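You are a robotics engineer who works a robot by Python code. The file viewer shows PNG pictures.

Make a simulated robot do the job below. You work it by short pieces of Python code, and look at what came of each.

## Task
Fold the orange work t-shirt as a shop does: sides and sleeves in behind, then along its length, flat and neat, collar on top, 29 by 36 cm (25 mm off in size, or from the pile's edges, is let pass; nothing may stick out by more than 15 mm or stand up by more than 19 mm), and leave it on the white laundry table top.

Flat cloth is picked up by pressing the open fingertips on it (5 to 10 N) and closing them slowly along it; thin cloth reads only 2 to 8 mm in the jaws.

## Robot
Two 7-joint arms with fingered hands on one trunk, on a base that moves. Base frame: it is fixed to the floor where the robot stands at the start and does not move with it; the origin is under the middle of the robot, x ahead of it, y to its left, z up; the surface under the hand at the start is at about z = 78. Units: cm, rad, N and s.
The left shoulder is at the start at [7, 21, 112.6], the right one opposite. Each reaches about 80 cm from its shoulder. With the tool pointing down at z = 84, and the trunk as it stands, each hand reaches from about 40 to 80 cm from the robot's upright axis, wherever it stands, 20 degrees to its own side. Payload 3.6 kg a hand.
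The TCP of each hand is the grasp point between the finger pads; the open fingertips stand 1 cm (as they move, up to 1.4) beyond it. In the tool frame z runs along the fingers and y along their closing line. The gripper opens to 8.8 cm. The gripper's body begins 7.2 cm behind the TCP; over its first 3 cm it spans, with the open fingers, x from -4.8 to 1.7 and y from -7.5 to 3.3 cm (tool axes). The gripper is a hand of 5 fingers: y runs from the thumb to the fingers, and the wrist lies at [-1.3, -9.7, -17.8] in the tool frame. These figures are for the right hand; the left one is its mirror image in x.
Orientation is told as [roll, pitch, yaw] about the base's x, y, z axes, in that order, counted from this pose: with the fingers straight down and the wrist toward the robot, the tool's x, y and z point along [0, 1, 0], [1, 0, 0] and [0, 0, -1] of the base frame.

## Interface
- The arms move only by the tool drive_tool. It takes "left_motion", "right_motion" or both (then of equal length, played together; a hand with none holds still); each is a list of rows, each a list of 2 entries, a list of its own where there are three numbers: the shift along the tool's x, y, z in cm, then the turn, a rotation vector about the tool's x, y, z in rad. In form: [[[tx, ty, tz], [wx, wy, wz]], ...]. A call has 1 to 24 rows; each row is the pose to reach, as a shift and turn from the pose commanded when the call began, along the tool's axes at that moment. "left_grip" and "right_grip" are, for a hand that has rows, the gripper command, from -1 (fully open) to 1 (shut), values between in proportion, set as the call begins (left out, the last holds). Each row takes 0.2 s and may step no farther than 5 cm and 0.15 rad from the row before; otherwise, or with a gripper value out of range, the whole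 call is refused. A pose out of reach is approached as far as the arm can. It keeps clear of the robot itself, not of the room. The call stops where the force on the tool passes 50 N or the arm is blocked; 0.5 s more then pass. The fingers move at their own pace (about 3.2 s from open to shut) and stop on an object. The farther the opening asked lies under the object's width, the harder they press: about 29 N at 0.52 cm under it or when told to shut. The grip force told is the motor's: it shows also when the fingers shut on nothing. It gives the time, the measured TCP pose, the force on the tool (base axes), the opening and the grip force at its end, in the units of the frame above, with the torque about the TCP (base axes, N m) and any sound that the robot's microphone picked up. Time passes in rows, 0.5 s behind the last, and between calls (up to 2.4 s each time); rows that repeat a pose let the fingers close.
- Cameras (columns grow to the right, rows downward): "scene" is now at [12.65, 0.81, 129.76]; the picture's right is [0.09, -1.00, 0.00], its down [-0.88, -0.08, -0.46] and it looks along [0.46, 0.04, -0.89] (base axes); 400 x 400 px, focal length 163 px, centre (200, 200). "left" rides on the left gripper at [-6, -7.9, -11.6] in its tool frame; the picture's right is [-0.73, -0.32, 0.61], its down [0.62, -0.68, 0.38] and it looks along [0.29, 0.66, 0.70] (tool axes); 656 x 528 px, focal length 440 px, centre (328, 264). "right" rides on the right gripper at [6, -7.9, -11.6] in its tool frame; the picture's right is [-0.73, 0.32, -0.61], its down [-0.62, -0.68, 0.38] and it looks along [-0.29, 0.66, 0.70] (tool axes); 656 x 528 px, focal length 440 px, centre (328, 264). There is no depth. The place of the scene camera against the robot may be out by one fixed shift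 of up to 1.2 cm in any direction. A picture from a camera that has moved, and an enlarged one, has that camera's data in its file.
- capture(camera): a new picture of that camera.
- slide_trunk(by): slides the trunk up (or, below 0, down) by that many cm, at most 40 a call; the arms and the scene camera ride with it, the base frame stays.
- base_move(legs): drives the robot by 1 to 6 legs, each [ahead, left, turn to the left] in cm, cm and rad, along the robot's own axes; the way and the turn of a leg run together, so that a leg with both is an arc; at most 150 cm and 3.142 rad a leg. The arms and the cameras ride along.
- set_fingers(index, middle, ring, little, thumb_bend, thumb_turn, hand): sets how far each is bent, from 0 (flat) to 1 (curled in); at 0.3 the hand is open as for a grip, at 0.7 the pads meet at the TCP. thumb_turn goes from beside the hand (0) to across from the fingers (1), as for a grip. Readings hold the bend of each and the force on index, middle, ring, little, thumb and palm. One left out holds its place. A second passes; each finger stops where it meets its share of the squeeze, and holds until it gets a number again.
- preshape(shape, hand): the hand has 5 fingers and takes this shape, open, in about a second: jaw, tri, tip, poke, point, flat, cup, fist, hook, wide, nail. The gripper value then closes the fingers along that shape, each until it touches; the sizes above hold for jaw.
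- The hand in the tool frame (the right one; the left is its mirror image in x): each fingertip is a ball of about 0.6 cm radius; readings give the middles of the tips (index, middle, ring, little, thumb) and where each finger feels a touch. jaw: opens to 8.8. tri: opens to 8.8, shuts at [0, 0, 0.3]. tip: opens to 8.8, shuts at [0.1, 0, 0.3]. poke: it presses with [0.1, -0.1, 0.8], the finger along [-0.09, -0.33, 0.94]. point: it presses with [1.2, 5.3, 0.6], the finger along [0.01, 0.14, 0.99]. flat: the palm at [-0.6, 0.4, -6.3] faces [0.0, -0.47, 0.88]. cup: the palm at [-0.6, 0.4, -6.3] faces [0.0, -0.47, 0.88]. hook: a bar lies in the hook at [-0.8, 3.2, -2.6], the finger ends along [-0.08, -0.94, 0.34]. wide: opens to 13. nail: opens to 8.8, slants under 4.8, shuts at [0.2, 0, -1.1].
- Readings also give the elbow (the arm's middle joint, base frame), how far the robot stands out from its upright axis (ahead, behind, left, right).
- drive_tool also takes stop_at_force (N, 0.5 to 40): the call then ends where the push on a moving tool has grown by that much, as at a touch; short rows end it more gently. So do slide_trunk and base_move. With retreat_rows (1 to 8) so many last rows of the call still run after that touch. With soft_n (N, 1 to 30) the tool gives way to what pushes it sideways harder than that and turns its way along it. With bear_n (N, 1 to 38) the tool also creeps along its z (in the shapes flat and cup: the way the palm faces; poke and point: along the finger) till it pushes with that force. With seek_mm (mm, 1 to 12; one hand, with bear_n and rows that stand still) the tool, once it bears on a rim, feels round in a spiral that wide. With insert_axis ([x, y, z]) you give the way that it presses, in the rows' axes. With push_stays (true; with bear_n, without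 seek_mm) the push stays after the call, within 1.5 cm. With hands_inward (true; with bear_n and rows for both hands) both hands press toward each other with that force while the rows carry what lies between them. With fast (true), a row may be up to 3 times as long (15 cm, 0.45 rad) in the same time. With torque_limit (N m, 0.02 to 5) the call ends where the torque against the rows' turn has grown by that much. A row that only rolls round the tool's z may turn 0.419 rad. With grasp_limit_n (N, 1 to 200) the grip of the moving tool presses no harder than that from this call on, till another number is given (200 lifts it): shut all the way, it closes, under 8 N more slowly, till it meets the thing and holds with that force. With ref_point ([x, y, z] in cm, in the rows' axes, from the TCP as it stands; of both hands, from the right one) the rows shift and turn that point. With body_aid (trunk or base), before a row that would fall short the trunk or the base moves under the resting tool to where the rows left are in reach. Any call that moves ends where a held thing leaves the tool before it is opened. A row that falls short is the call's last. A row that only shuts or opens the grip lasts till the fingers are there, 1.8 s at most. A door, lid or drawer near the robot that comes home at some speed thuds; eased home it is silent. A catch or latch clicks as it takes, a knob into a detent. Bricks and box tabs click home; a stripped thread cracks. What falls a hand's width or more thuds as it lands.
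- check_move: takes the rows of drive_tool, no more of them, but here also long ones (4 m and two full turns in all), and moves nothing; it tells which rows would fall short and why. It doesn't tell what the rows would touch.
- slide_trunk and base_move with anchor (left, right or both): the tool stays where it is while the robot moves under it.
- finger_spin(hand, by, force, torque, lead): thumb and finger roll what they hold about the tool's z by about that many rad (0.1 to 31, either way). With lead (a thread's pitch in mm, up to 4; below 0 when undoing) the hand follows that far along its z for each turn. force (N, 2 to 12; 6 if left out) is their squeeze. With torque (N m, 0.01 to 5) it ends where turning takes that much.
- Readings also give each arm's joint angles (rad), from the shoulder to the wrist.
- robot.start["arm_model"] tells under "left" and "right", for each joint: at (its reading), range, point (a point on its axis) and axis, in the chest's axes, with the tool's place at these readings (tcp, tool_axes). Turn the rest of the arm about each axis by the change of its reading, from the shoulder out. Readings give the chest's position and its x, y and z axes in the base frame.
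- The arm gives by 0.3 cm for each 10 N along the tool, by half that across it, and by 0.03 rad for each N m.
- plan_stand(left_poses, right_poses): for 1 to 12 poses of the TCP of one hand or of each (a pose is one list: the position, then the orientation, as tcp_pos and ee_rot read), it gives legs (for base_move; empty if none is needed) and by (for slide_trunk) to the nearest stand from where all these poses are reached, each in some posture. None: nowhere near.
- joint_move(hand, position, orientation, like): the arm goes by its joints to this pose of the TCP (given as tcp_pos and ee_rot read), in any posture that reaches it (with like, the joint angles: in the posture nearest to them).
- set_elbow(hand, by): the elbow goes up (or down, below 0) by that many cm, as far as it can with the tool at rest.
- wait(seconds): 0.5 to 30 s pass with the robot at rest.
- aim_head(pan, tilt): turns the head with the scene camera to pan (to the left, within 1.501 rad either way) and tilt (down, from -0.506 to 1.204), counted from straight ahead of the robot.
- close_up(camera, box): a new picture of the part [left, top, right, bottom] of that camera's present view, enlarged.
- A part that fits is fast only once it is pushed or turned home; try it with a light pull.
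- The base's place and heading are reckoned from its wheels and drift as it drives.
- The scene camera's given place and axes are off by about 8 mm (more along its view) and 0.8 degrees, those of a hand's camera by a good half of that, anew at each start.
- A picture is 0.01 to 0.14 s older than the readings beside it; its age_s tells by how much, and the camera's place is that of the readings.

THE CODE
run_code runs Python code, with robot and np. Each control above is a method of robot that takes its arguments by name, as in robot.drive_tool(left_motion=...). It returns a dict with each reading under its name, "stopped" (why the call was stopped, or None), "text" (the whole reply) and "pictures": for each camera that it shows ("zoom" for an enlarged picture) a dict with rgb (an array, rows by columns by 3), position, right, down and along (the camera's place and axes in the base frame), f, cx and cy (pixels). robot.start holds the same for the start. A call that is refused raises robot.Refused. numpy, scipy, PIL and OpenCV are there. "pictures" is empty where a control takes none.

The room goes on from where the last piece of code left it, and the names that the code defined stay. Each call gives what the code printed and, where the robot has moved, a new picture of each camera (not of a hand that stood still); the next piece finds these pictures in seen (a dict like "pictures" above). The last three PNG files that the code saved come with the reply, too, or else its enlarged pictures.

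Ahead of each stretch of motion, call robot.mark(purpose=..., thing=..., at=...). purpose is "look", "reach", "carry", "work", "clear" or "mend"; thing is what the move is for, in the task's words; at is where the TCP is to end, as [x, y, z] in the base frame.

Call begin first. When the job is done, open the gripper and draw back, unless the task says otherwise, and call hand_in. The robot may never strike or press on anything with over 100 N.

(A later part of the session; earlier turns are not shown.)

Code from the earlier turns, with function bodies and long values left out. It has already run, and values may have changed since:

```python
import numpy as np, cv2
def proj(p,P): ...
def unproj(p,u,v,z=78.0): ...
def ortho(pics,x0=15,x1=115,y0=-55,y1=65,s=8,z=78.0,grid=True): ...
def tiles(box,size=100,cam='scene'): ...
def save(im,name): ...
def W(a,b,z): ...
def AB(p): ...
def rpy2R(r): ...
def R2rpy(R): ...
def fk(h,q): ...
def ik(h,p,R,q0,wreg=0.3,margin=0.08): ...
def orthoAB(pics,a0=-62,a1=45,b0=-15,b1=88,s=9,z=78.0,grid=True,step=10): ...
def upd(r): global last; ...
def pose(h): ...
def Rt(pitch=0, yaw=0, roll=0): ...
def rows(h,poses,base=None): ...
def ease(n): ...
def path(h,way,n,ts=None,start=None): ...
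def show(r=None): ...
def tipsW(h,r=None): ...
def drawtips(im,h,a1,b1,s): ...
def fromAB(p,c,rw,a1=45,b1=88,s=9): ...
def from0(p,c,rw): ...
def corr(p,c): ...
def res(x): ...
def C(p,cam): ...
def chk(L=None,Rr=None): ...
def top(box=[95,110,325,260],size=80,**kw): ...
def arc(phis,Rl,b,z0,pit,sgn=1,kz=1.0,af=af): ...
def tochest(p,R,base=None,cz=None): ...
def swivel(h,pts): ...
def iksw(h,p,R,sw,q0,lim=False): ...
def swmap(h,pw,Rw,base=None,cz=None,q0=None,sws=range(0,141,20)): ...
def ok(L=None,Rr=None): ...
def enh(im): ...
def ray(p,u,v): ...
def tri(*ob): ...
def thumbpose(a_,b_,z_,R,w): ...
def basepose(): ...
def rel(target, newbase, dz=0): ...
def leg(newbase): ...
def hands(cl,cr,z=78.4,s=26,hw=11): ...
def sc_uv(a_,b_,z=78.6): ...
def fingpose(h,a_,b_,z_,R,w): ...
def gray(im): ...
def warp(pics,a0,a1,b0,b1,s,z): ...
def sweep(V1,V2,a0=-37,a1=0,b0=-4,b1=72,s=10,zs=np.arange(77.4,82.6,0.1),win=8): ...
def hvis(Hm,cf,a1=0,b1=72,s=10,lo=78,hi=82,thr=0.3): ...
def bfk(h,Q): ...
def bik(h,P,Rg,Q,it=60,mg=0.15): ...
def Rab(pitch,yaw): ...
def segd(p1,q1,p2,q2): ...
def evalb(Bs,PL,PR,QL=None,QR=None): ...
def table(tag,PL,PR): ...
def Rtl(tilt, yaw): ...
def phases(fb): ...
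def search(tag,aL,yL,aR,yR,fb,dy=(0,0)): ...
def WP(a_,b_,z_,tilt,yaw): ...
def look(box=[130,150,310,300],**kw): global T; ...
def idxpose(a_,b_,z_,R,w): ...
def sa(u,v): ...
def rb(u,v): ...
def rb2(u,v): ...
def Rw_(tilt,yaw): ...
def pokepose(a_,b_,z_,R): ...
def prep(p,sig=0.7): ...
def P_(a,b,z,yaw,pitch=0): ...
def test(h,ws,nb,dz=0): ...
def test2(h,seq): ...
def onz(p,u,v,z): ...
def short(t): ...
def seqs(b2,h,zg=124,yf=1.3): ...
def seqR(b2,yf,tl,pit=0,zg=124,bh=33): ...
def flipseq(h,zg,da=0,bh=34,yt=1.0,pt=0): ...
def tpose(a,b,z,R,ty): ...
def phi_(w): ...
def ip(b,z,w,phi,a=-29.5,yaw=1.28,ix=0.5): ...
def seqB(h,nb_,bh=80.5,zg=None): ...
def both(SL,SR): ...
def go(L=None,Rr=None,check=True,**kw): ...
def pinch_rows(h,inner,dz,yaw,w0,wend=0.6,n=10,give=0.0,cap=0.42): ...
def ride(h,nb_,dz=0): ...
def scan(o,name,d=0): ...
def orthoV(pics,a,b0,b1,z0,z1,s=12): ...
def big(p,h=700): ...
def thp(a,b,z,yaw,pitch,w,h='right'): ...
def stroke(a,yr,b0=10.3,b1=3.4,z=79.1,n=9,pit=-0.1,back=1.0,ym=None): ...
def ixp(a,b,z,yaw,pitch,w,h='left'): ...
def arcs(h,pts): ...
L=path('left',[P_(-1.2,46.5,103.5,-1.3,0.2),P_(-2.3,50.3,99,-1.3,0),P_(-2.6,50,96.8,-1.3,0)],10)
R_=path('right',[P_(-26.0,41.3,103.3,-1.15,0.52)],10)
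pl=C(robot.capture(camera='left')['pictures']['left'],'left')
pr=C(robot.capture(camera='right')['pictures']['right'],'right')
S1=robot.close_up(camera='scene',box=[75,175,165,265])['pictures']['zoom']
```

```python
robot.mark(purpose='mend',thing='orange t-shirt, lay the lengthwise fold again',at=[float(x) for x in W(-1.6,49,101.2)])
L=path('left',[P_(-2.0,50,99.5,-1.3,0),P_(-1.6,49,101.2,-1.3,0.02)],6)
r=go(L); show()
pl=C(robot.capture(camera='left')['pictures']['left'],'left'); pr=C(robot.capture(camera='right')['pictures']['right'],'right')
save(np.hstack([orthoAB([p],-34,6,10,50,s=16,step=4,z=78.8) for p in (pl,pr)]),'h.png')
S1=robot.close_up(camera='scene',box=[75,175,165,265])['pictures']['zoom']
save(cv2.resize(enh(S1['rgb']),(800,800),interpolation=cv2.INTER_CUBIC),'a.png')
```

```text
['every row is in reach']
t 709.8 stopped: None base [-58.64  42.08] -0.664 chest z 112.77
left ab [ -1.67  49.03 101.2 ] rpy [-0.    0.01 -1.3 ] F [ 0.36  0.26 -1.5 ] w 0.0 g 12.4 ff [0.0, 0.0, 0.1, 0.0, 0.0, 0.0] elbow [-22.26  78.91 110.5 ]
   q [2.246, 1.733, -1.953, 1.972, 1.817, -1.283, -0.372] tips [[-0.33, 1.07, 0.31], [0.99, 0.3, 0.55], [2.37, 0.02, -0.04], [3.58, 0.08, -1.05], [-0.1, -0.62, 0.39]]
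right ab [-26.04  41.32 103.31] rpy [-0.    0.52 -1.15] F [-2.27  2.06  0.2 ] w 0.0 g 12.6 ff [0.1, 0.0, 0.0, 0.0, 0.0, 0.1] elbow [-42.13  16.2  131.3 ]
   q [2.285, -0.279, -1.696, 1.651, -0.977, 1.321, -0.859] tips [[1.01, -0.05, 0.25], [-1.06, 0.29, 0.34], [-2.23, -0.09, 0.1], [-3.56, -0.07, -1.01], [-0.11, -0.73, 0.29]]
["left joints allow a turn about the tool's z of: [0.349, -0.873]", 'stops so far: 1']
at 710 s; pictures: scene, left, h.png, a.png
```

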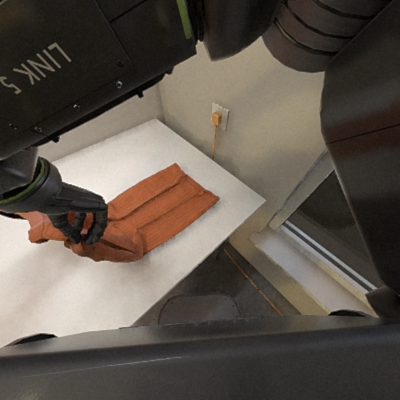

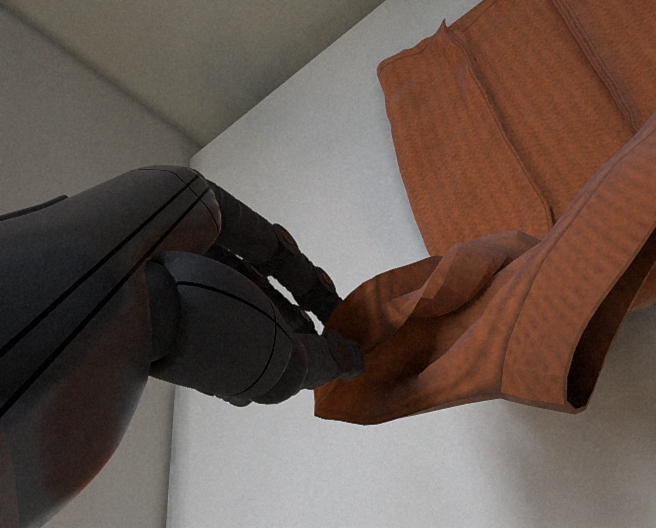

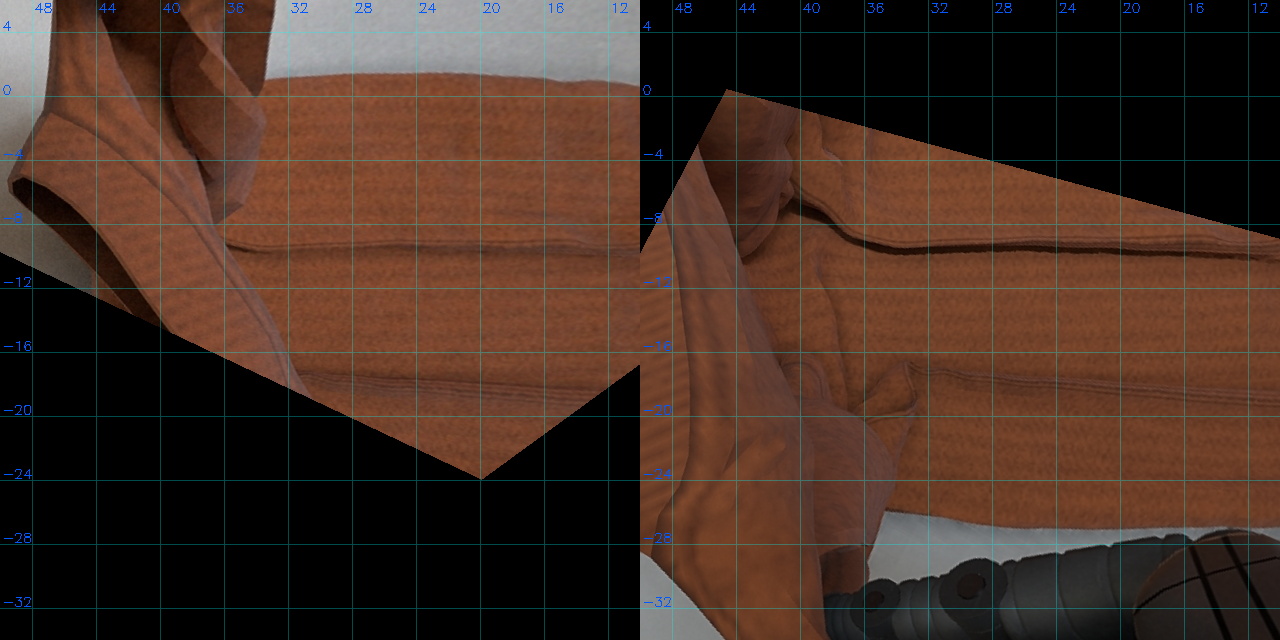

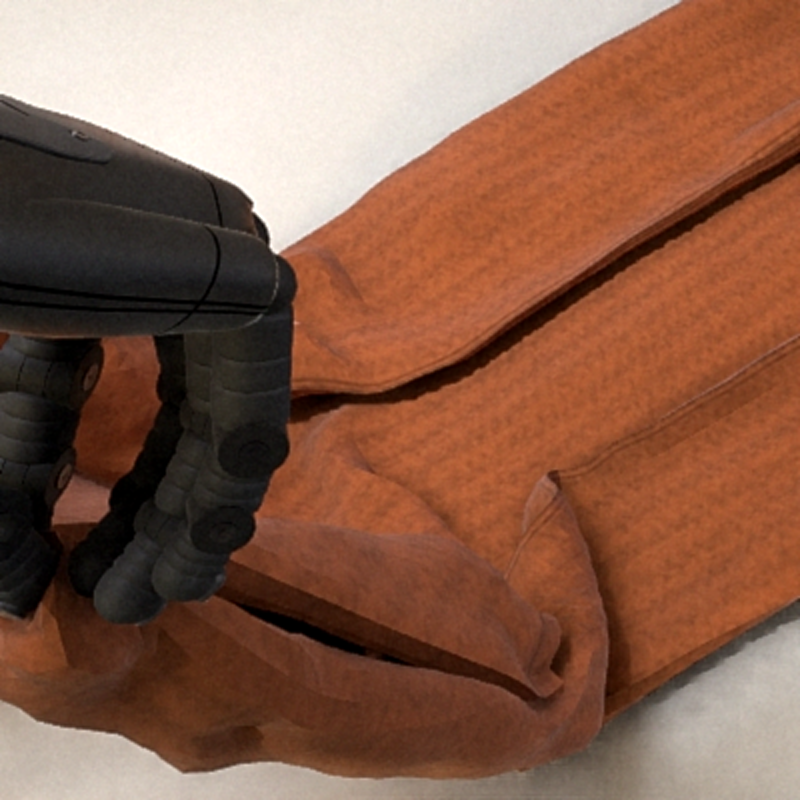

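```python
robot.mark(purpose='work',thing='orange t-shirt, fold along its length',at=[float(x) for x in W(-0.6,40,101.8)])
L=path('left',[P_(-1.0,45,101.5,-1.3,0.12),P_(-0.6,40,101.8,-1.3,0.3)],8)
R_=path('right',[P_(-25.9,39.5,103.3,-1.15,0.52)],8)
r=go(L,R_); show()
pl=C(robot.capture(camera='left')['pictures']['left'],'left'); pr=C(robot.capture(camera='right')['pictures']['right'],'right')
save(np.hstack([orthoAB([p],-34,6,10,50,s=16,step=4,z=78.8) for p in (pl,pr)]),'h.png')
S1=robot.close_up(camera='scene',box=[75,175,165,265])['pictures']['zoom']
save(cv2.resize(enh(S1['rgb']),(800,800),interpolation=cv2.INTER_CUBIC),'a.png')
```

```text
['every row is in reach']
t 712.6 stopped: None base [-58.64  42.08] -0.664 chest z 112.77
left ab [ -0.55  39.97 101.74] rpy [ 0.01  0.3  -1.3 ] F [-0.59 -0.1  -1.  ] w 0.0 g 11.4 ff [0.1, 0.0, 0.1, 0.0, 0.0, 0.0] elbow [-14.46  69.87 118.3 ]
   q [2.147, 1.26, -1.979, 1.806, 1.799, -1.325, -0.119] tips [[-0.35, 0.96, 0.24], [0.99, 0.3, 0.55], [2.37, 0.02, -0.04], [3.58, 0.08, -1.05], [-0.1, -0.62, 0.39]]
right ab [-25.94  39.45 103.34] rpy [-0.    0.52 -1.15] F [-2.71  1.68  0.5 ] w 0.0 g 11.8 ff [0.1, 0.0, 0.1, 0.0, 0.0, 0.1] elbow [-42.39  14.74 131.3 ]
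   q [2.272, -0.23, -1.71, 1.682, -0.991, 1.321, -0.885] tips [[1.01, -0.05, 0.25], [-1.06, 0.29, 0.34], [-2.23, -0.09, 0.1], [-3.56, -0.07, -1.01], [-0.11, -0.73, 0.29]]
["left joints allow a turn about the tool's z of: [0.698, -1.222]", "right joints allow a turn about the tool's z of: [0.175, -2.094]", 'stops so far: 1']
at 713 s; pictures: scene, right, left, h.png, a.png
```

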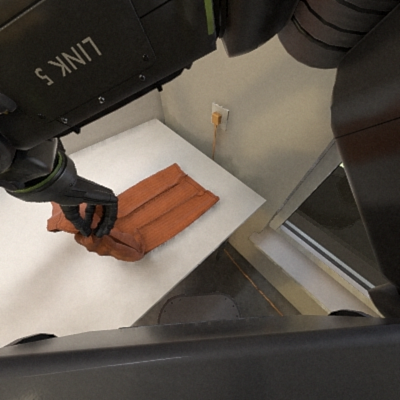

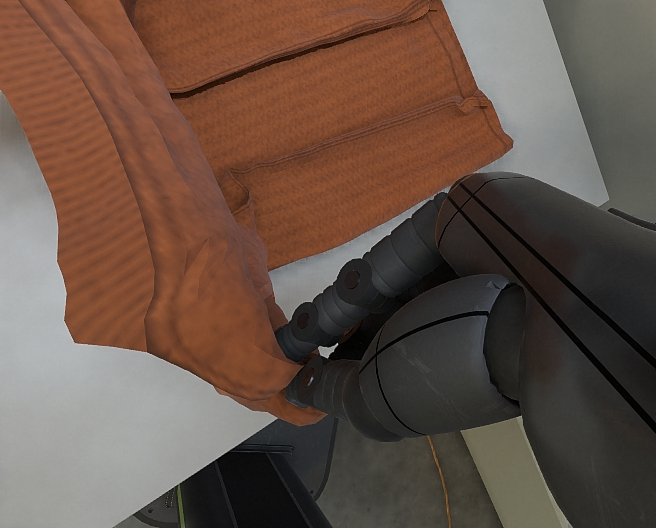

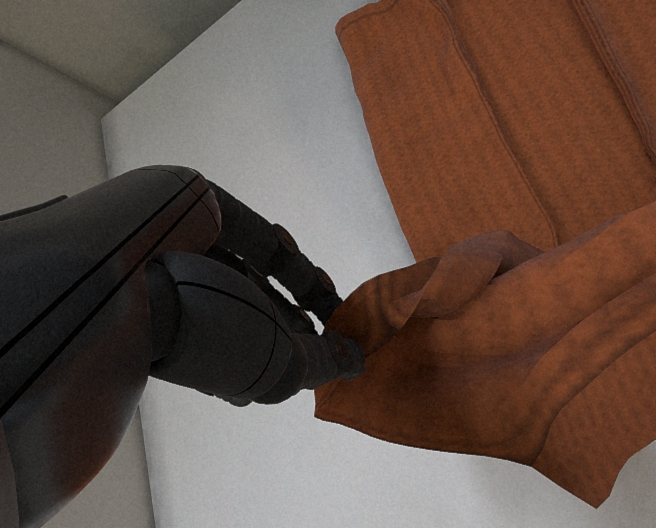

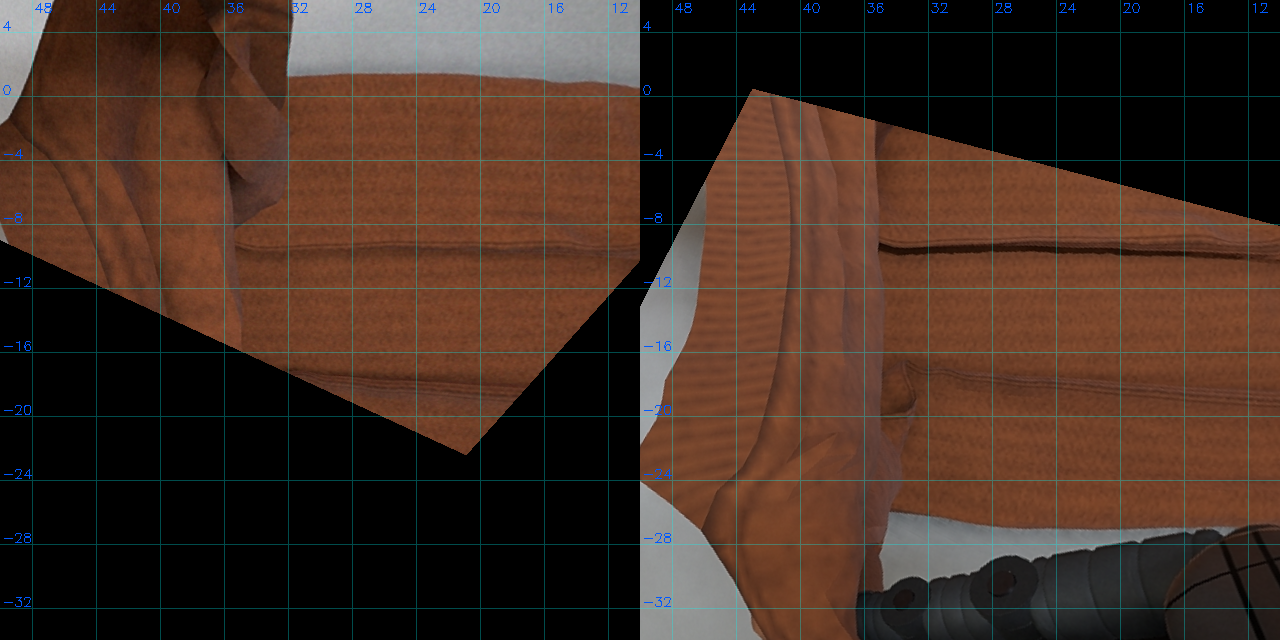

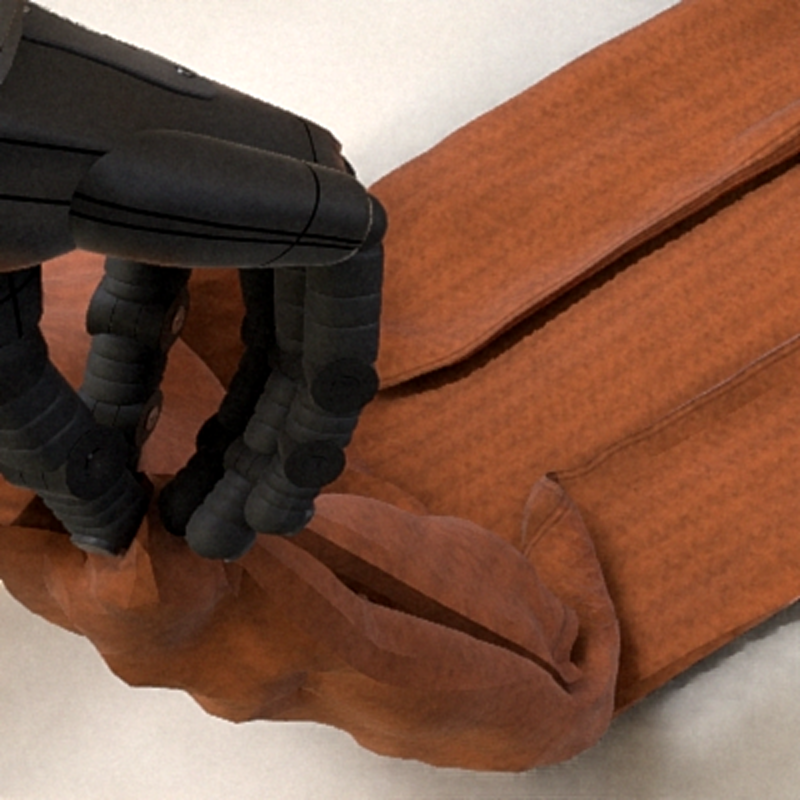

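```python
robot.mark(purpose='work',thing='orange t-shirt, fold along its length',at=[float(x) for x in W(-25.3,19.5,90.3)])
L=path('left',[P_(-0.2,34,100.4,-1.3,0.35),P_(0.1,28.5,96.8,-1.3,0.42),P_(0.1,24,92.8,-1.3,0.48),P_(0,21,89.8,-1.3,0.52)],16)
R_=path('right',[P_(-25.5,33,101.8,-1.15,0.52),P_(-25.2,27.3,97.8,-1.15,0.52),P_(-25.2,22.6,93.4,-1.15,0.54),P_(-25.3,19.5,90.3,-1.15,0.56)],16)
r=go(L,R_); show()
look(box=[105,150,240,280],a0=-36,a1=8,b0=-2,b1=48,s=16,z=80.3)
S=robot.close_up(camera='scene',box=[100,150,225,275])['pictures']['zoom']
save(cv2.resize(enh(S['rgb']),None,fx=2,fy=2,interpolation=cv2.INTER_CUBIC),'a.png')
```

```text
['every row is in reach']
t 716.4 stopped: None base [-58.64  42.08] -0.664 chest z 112.65
left ab [-0.1  21.04 89.81] rpy [-0.    0.52 -1.3 ] F [ 0.18  0.13 -1.  ] w 0.0 g 12.2 ff [0.0, 0.1, 0.1, 0.0, 0.1, 0.1] elbow [-10.67  47.08 117.1 ]
   q [1.778, 0.515, -2.047, 1.187, 1.895, -1.176, -0.052] tips [[-0.35, 0.96, 0.24], [0.99, 0.3, 0.55], [2.37, 0.02, -0.04], [3.58, 0.08, -1.05], [-0.1, -0.62, 0.39]]
right ab [-25.31  19.45  90.25] rpy [ 0.    0.56 -1.15] F [-2.79  2.17  1.  ] w 0.0 g 12.1 ff [0.0, 0.1, 0.1, 0.0, 0.0, 0.0] elbow [-45.88   0.37 123.4 ]
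   q [1.974, 0.199, -2.063, 1.876, -1.368, 1.124, -1.11] tips [[1.01, -0.05, 0.25], [-1.06, 0.29, 0.34], [-2.23, -0.09, 0.1], [-3.56, -0.07, -1.01], [-0.11, -0.73, 0.29]]
["left joints allow a turn about the tool's z of: [0.524, -1.396]", "right joints allow a turn about the tool's z of: [1.047, -1.571]", 'stops so far: 1']
at 717 s; pictures: scene, right, left, o.png, a.png
```

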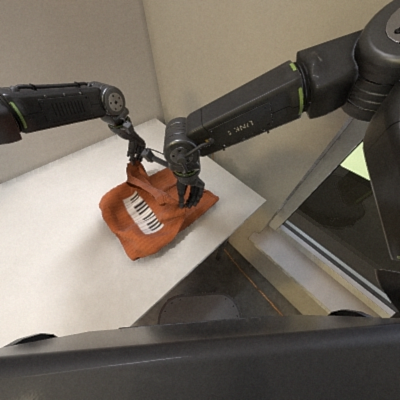

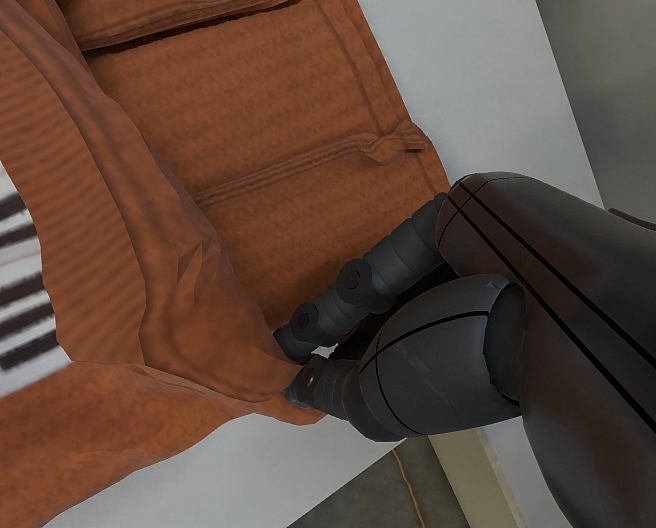

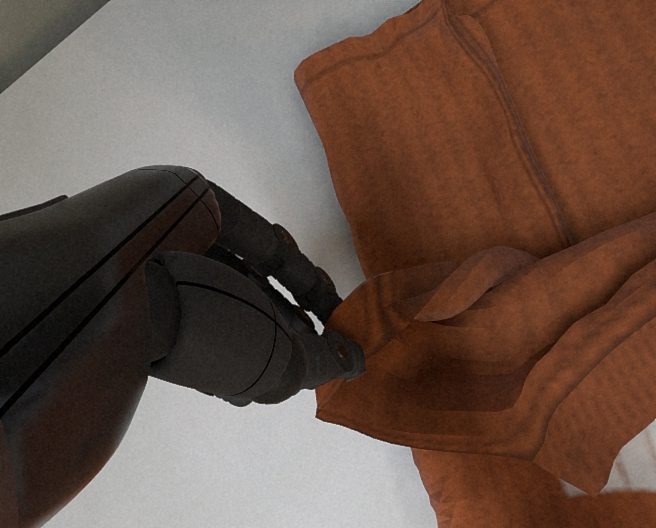

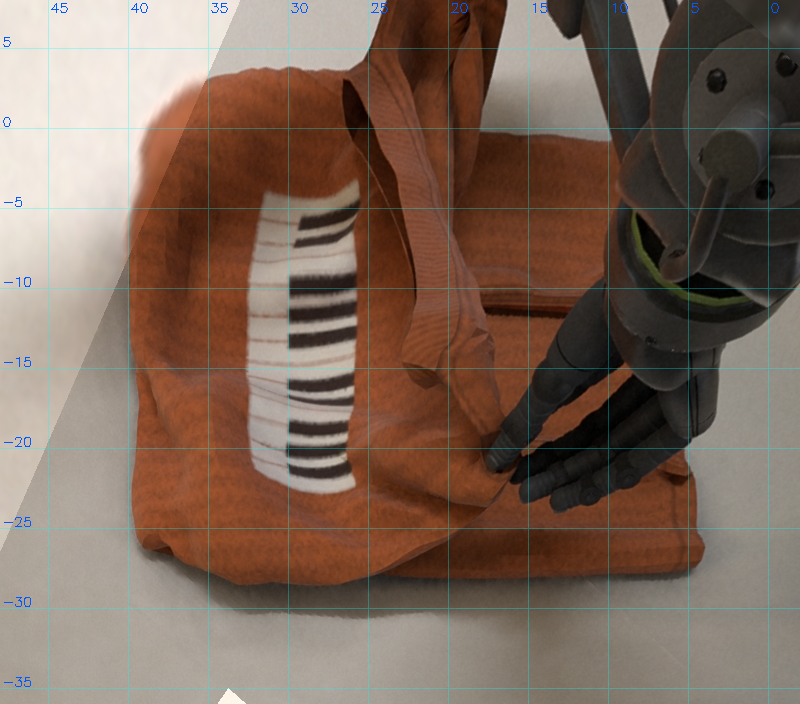

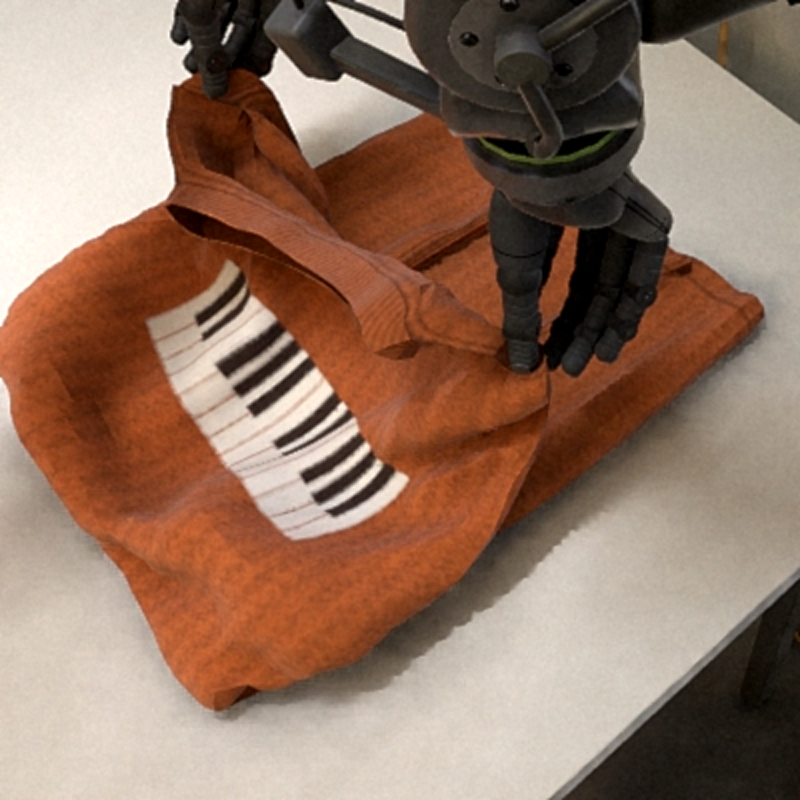

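```python
pl=C(robot.capture(camera='left')['pictures']['left'],'left'); pr=C(robot.capture(camera='right')['pictures']['right'],'right')
for z in (80,81.5,83):
    print(z,'near',[np.round(onz(pr,u,v,z)[:2],1).tolist() for u,v in [(235,417),(130,472),(45,527)]],'far',[np.round(onz(pl,u,v,z)[:2],1).tolist() for u,v in [(412,452),(425,490),(438,526)]])
Sc=C(S,'scene')
print('print near top',tri((Sc,409/2,478/2),(pr,72,362)))
for z in (80,81.5,83):
    print(z,'scene near',[np.round(onz(Sc,u/2,v/2,z)[:2],1).tolist() for u,v in [(500,535),(450,595),(345,665)]],'far',[np.round(onz(Sc,u/2,v/2,z)[:2],1).tolist() for u,v in [(165,205),(90,243),(25,290)]])
print(AB(pl['position']),AB(pr['position']),AB(Sc['position']))
```

```text
80 near [[-29.7, 23.0], [-29.2, 28.7], [-29.3, 32.9]] far [[2.1, 28.6], [2.2, 30.7], [2.3, 32.6]]
81.5 near [[-29.1, 22.9], [-28.6, 28.3], [-28.7, 32.2]] far [[1.6, 28.1], [1.7, 30.0], [1.7, 31.9]]
83 near [[-28.5, 22.9], [-28.0, 27.8], [-28.1, 31.6]] far [[1.1, 27.6], [1.2, 29.4], [1.2, 31.1]]
print near top (array([-22.97,  26.79,  82.56]), [0.88, 0.88])
80 scene near [[-27.9, 24.1], [-28.7, 27.8], [-28.2, 33.5]] far [[3.6, 26.5], [3.9, 31.3], [3.1, 35.8]]
81.5 scene near [[-28.5, 24.3], [-29.3, 27.9], [-28.8, 33.5]] far [[2.0, 26.6], [2.3, 31.3], [1.5, 35.7]]
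83 scene near [[-29.1, 24.6], [-29.9, 28.1], [-29.4, 33.5]] far [[0.5, 26.8], [0.7, 31.4], [0.0, 35.6]]
[ -6.12  20.66 104.29] [-19.81  22.01 104.08] [-48.08  32.36 130.01]
at 719 s; pictures: none, as the robot has not moved
```

```python
robot.mark(purpose='work',thing='orange t-shirt, fold along its length',at=[float(x) for x in W(-24.9,14.5,83.4)])
L=path('left',[P_(0.6,17.5,87,-1.3,0.56),P_(0.3,15.2,83.4,-1.3,0.6)],9)
R_=path('right',[P_(-24.6,16.4,87.3,-1.15,0.62),P_(-24.9,14.5,83.4,-1.15,0.66)],9)
r=go(L,R_); show()
look(box=[105,150,240,280],a0=-36,a1=8,b0=-2,b1=48,s=16,z=80.3)
S=robot.close_up(camera='scene',box=[100,150,225,275])['pictures']['zoom']
save(cv2.resize(enh(S['rgb']),None,fx=2,fy=2,interpolation=cv2.INTER_CUBIC),'a.png')
```

```text
['every row is in reach']
t 722.8 stopped: None base [-58.64  42.08] -0.664 chest z 112.65
left ab [ 0.37 15.23 83.35] rpy [ 0.    0.6  -1.29] F [-0.54 -0.39 -1.  ] w 0.0 g 12.4 ff [0.1, 0.0, 0.0, 0.1, 0.0, 0.0] elbow [-14.77  36.98 110.3 ]
   q [1.534, 0.161, -1.991, 0.581, 1.92, -1.265, -0.251] tips [[-0.35, 0.96, 0.24], [0.99, 0.3, 0.55], [2.37, 0.02, -0.04], [3.58, 0.08, -1.05], [-0.1, -0.62, 0.39]]
right ab [-24.79  14.5   83.43] rpy [ 0.01  0.66 -1.15] F [-3.14  2.42  1.1 ] w 0.0 g 11.7 ff [0.1, 0.0, 0.0, 0.0, 0.1, 0.0] elbow [-46.83  -2.42 117.7 ]
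   q [1.789, 0.29, -2.135, 1.73, -1.412, 1.04, -1.319] tips [[1.01, -0.05, 0.25], [-1.06, 0.29, 0.34], [-2.23, -0.09, 0.1], [-3.56, -0.07, -1.01], [-0.11, -0.73, 0.29]]
["left joints allow a turn about the tool's z of: [0.0, -1.222]", "right joints allow a turn about the tool's z of: [0.873, -1.222]", 'stops so far: 1']
at 723 s; pictures: scene, right, left, o.png, a.png
```

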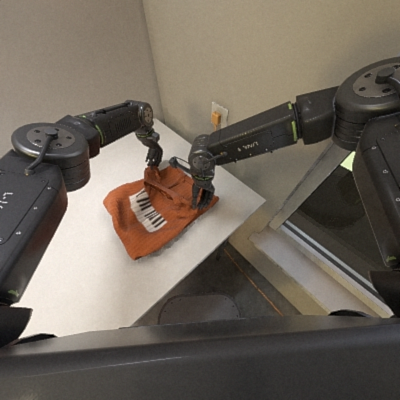

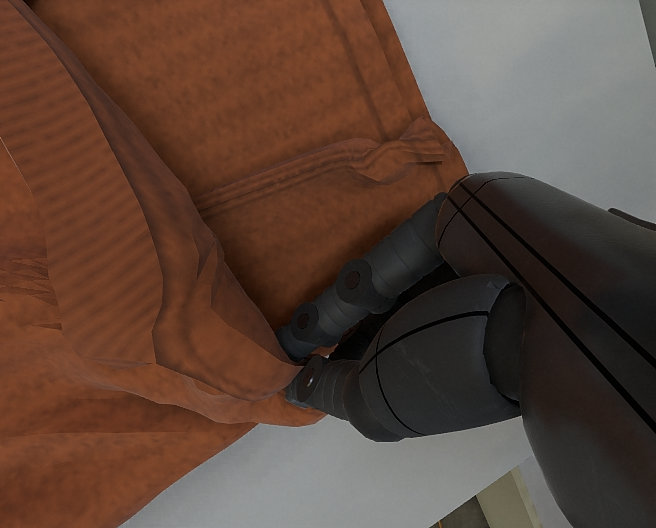

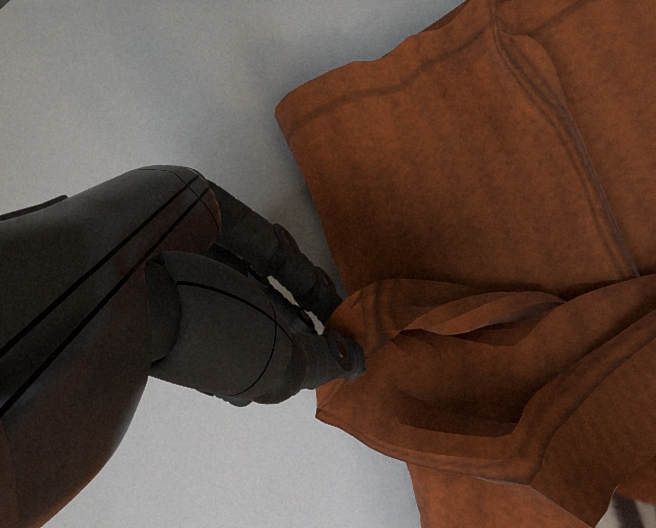

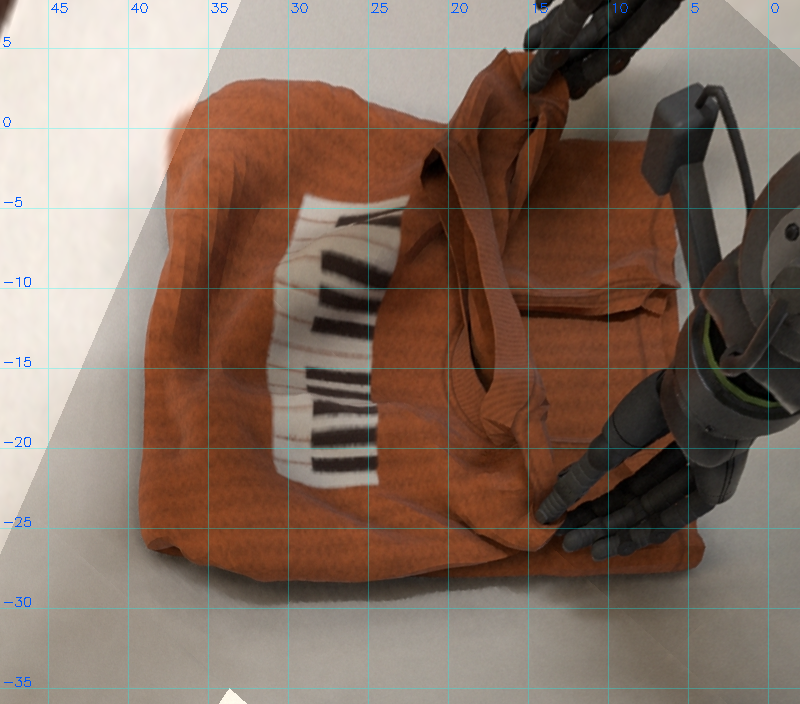

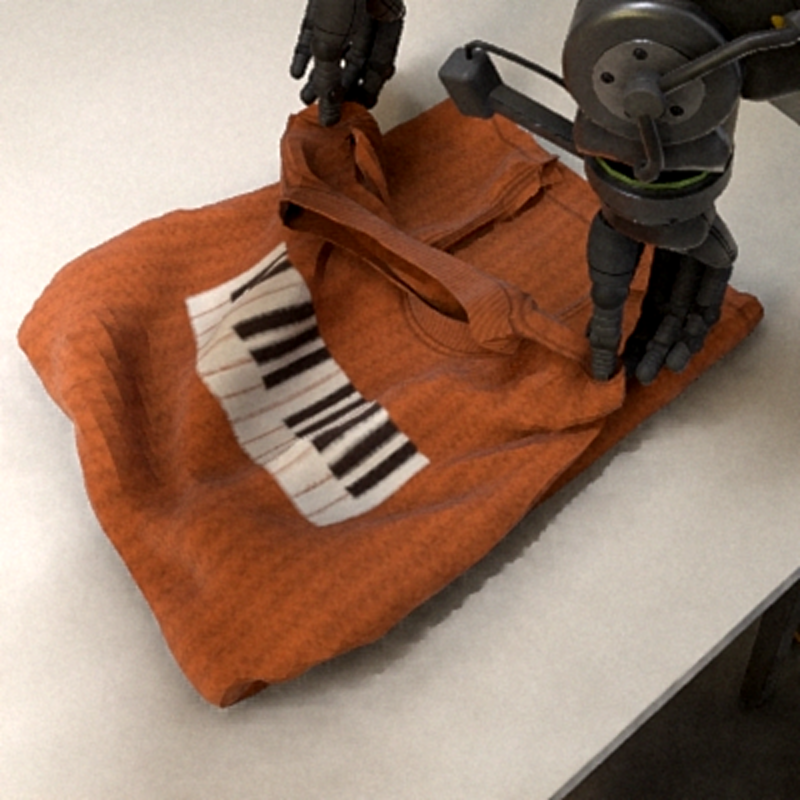

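```python
robot.mark(purpose='work',thing='orange t-shirt, fold along its length',at=[float(x) for x in W(-25.6,13.2,82.4)])
L=path('left',[P_(-0.3,15.0,82.5,-1.3,0.52)],4)
R_=path('right',[P_(-25.6,13.2,82.4,-1.15,0.55)],4)
r=go(L,R_)
robot.mark(purpose='clear',thing='orange t-shirt, shoulder corners',at=[float(x) for x in W(-25.3,12,82.5)])
L=path('left',[P_(0.0,13.8,82.6,-1.3,0.45)],5)
R_=path('right',[P_(-25.2,12.0,82.5,-1.15,0.47)],5)
r=go(L,R_,left_grip=1-2.6/4.4,right_grip=1-2.6/4.4); show()
look(box=[105,150,240,280],a0=-36,a1=8,b0=-2,b1=48,s=16,z=80.3)
S=robot.close_up(camera='scene',box=[100,150,225,275])['pictures']['zoom']
save(cv2.resize(enh(S['rgb']),None,fx=2,fy=2,interpolation=cv2.INTER_CUBIC),'a.png')
```

```text
['every row is in reach']
['every row is in reach']
t 725.6 stopped: None base [-58.64  42.08] -0.664 chest z 112.75
left ab [ 0.03 13.79 82.62] rpy [-0.    0.45 -1.3 ] F [ 0.28 -0.46 -0.8 ] w 2.6 g 0.0 ff [0.1, 0.2, 0.1, 0.0, 0.0, 0.0] elbow [-12.94  40.02 111.1 ]
   q [1.552, 0.278, -1.97, 0.815, 1.874, -1.068, -0.15] tips [[-0.57, 1.78, 0.31], [0.92, 1.92, 0.35], [2.34, 1.81, 0.02], [3.62, 2.09, -1.0], [-0.02, -2.04, 0.3]]
right ab [-25.19  11.97  82.49] rpy [-0.    0.47 -1.15] F [-2.56  2.61  0.3 ] w 2.7 g 0.2 ff [0.0, 0.1, 0.1, 0.0, 0.0, 0.1] elbow [-46.54  -1.77 119.6 ]
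   q [1.857, 0.258, -2.236, 1.812, -1.606, 1.011, -1.138] tips [[0.5, 1.91, 0.37], [-0.92, 1.92, 0.31], [-2.29, 1.87, 0.1], [-3.61, 2.14, -1.06], [-0.03, -2.01, 0.18]]
["left joints allow a turn about the tool's z of: [0.349, -1.396]", "right joints allow a turn about the tool's z of: [1.047, -1.047]", 'stops so far: 1']
at 726 s; pictures: scene, right, left, o.png, a.png
```

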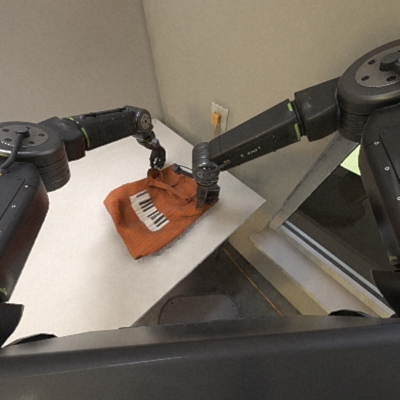

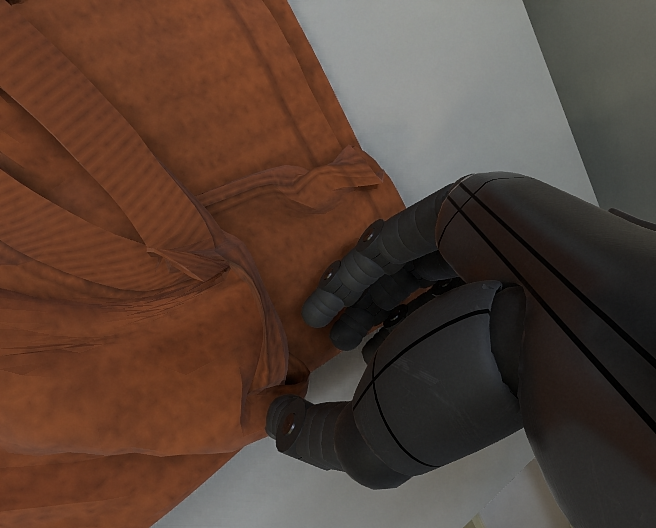

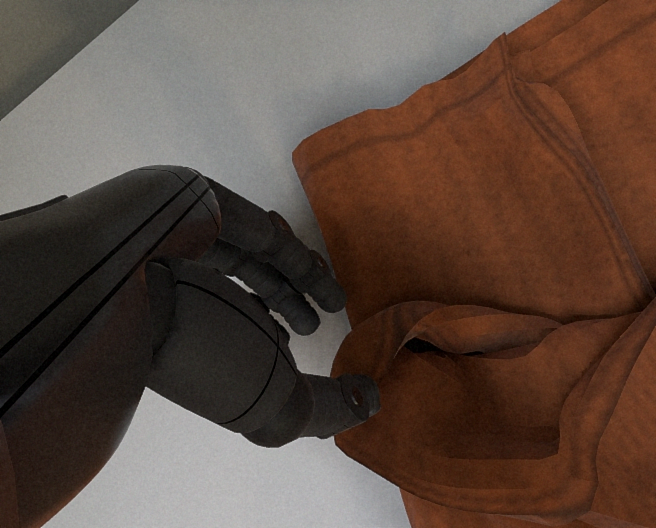

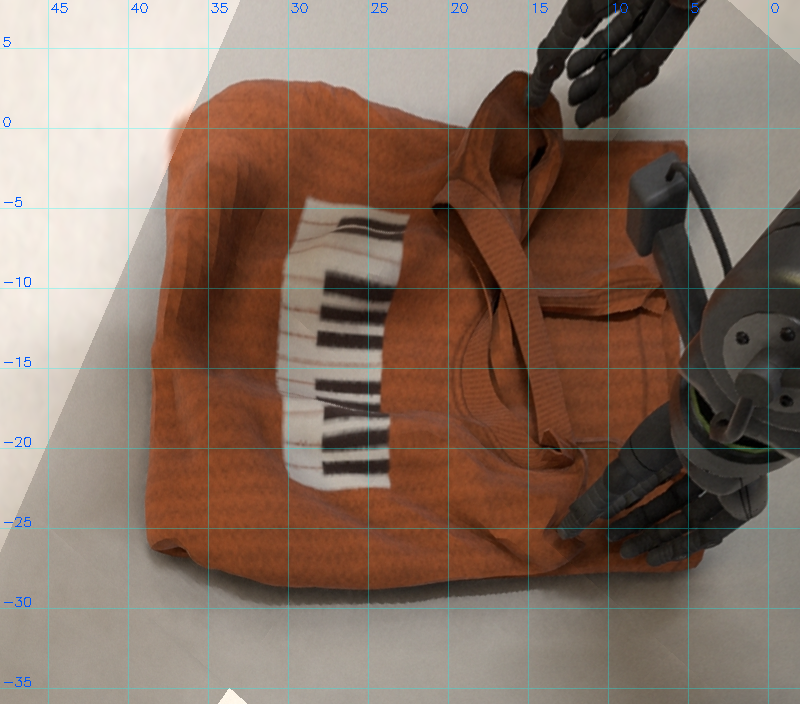

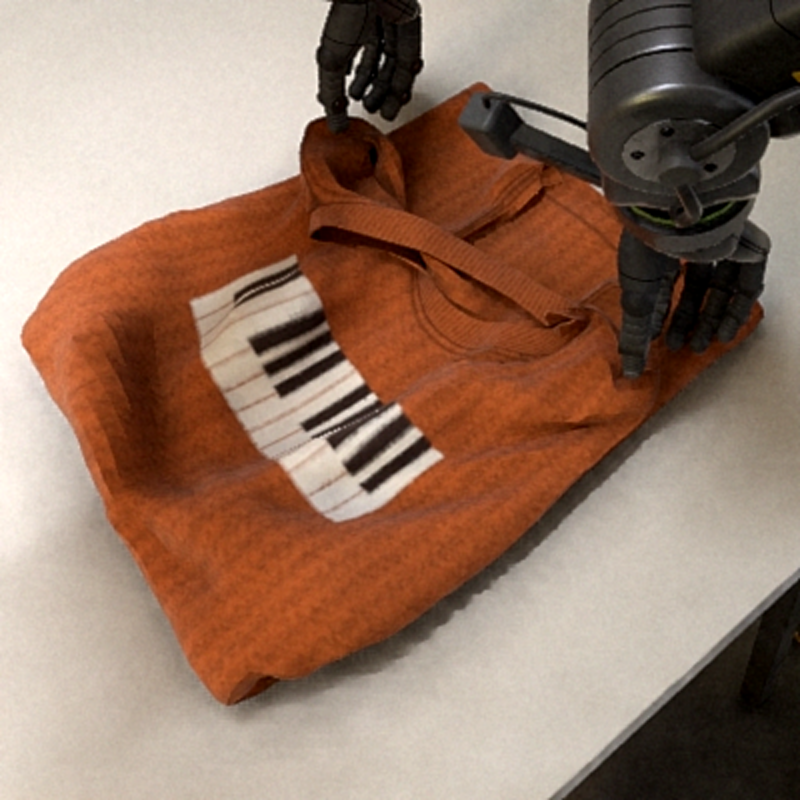

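```python
robot.mark(purpose='clear',thing='orange t-shirt, shoulder corners',at=[float(x) for x in W(-0.5,7.5,82.6)])
L=path('left',[P_(-0.6,12.2,82.2,-1.3,0.15),P_(-0.6,9.5,82.1,-1.3,0.1),P_(-0.5,7.5,82.6,-1.3,0.1)],10)
R_=path('right',[P_(-25.8,11.5,85,-1.15,0.35),P_(-30,14,92,-1.0,0.1)],10)
r=go(L,R_); show()
look(box=[105,150,240,280],a0=-36,a1=8,b0=-2,b1=48,s=16,z=80.3)
S=robot.close_up(camera='scene',box=[100,150,225,275])['pictures']['zoom']
save(cv2.resize(enh(S['rgb']),None,fx=2,fy=2,interpolation=cv2.INTER_CUBIC),'a.png')
```

```text
['every row is in reach']
t 728.2 stopped: None base [-58.64  42.08] -0.664 chest z 112.65
left ab [-0.57  7.58 82.58] rpy [ 0.   0.1 -1.3] F [ 0.2   0.64 -0.7 ] w 2.61 g 0.0 ff [0.0, 0.1, 0.1, 0.1, 0.1, 0.0] elbow [-12.35  41.32 110.6 ]
   q [1.536, 0.326, -1.948, 0.969, 1.787, -0.691, -0.037] tips [[-0.57, 1.78, 0.31], [0.92, 1.92, 0.35], [2.34, 1.81, 0.02], [3.62, 2.09, -1.0], [-0.02, -2.04, 0.3]]
right ab [-30.    14.    92.01] rpy [-0.    0.11 -1.  ] F [-0.94  0.76  0.4 ] w 2.7 g 0.0 ff [0.0, 0.0, 0.0, 0.0, 0.1, 0.0] elbow [-48.9    1.49 129.1 ]
   q [2.196, 0.227, -2.196, 2.26, -1.806, 1.199, -0.801] tips [[0.5, 1.91, 0.37], [-0.92, 1.92, 0.31], [-2.29, 1.87, 0.1], [-3.61, 2.14, -1.06], [-0.03, -2.01, 0.18]]
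["left joints allow a turn about the tool's z of: [0.524, -1.571]", "right joints allow a turn about the tool's z of: [1.745, -1.222]", 'stops so far: 1']
at 728 s; pictures: scene, right, left, o.png, a.png
```

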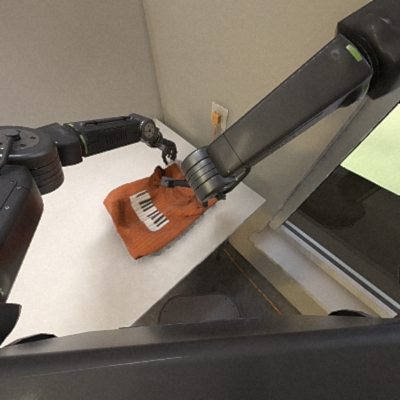

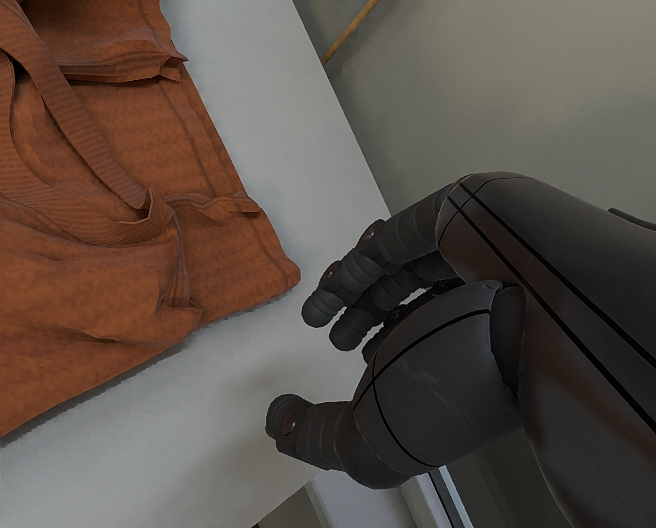

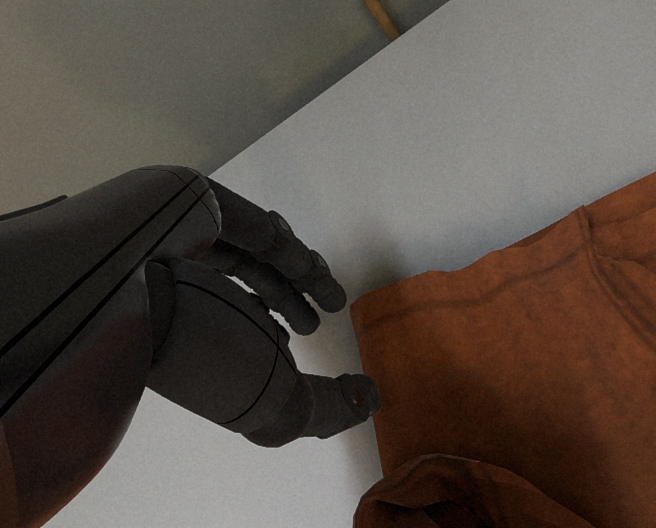

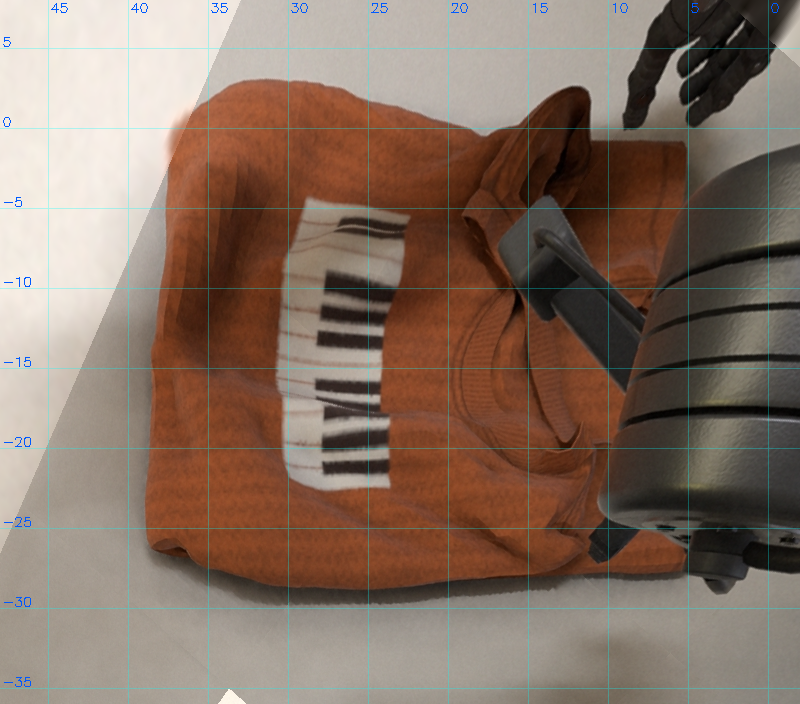

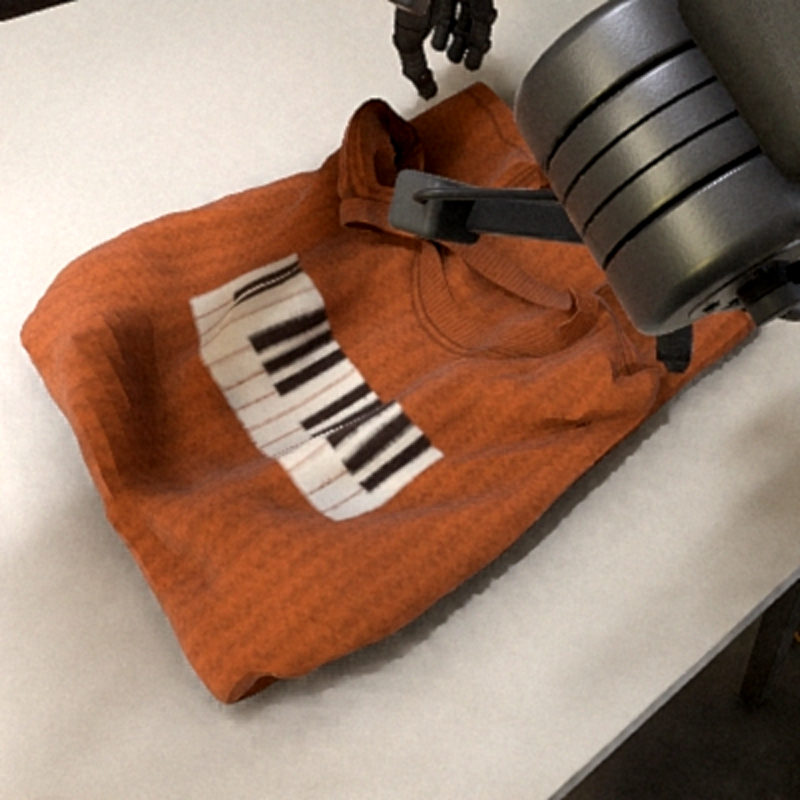

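```python
robot.mark(purpose='reach',thing='orange t-shirt, far shoulder',at=[float(x) for x in W(-1,25,96)])
L=path('left',[P_(0.5,8,88.5,-1.3,0.15),P_(0,15,94,-1.3,0.4),P_(-1,25,96,-1.3,0.6)],12)
R_=path('right',[P_(-29,16,92,-1.1,0.62)],12)
r=go(L,R_,left_grip=1-4.4/4.4); show()
pl=C(robot.capture(camera='left')['pictures']['left'],'left'); pr=C(robot.capture(camera='right')['pictures']['right'],'right')
look(box=[100,150,240,280],a0=-36,a1=8,b0=-2,b1=48,s=16,z=80.3)
S=robot.close_up(camera='scene',box=[100,150,225,275])['pictures']['zoom']
save(cv2.resize(enh(S['rgb']),None,fx=2,fy=2,interpolation=cv2.INTER_CUBIC),'a.png')
save(np.hstack([orthoAB([p],-34,6,0,44,s=16,step=4,z=80.3) for p in (pl,pr)]),'h.png')
```

```text
['every row is in reach']
t 731.8 stopped: None base [-58.64  42.08] -0.664 chest z 112.72
left ab [-1.07 24.89 95.86] rpy [ 0.   0.6 -1.3] F [ 0.35 -0.25 -0.9 ] w 4.28 g 0.1 ff [0.0, 0.0, 0.0, 0.0, 0.0, 0.0] elbow [-11.05  49.96 121.5 ]
   q [1.96, 0.585, -2.128, 1.314, 1.976, -1.295, -0.042] tips [[-0.46, 2.7, 0.3], [0.86, 2.83, 0.25], [2.28, 2.74, 0.02], [3.56, 2.92, -0.96], [0.06, -2.91, 0.2]]
right ab [-29.    16.01  92.02] rpy [ 0.01  0.61 -1.09] F [-2.94  1.84  0.4 ] w 2.7 g 0.0 ff [0.0, 0.0, 0.0, 0.0, 0.0, 0.0] elbow [-50.5   -2.93 124.2 ]
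   q [2.019, 0.38, -2.079, 1.986, -1.33, 1.126, -1.267] tips [[0.5, 1.91, 0.37], [-0.92, 1.92, 0.31], [-2.29, 1.87, 0.1], [-3.61, 2.14, -1.06], [-0.03, -2.01, 0.18]]
["left joints allow a turn about the tool's z of: [0.524, -1.222]", "right joints allow a turn about the tool's z of: [1.047, -1.396]", 'stops so far: 1']
at 732 s; pictures: scene, right, left, o.png, a.png, h.png
```

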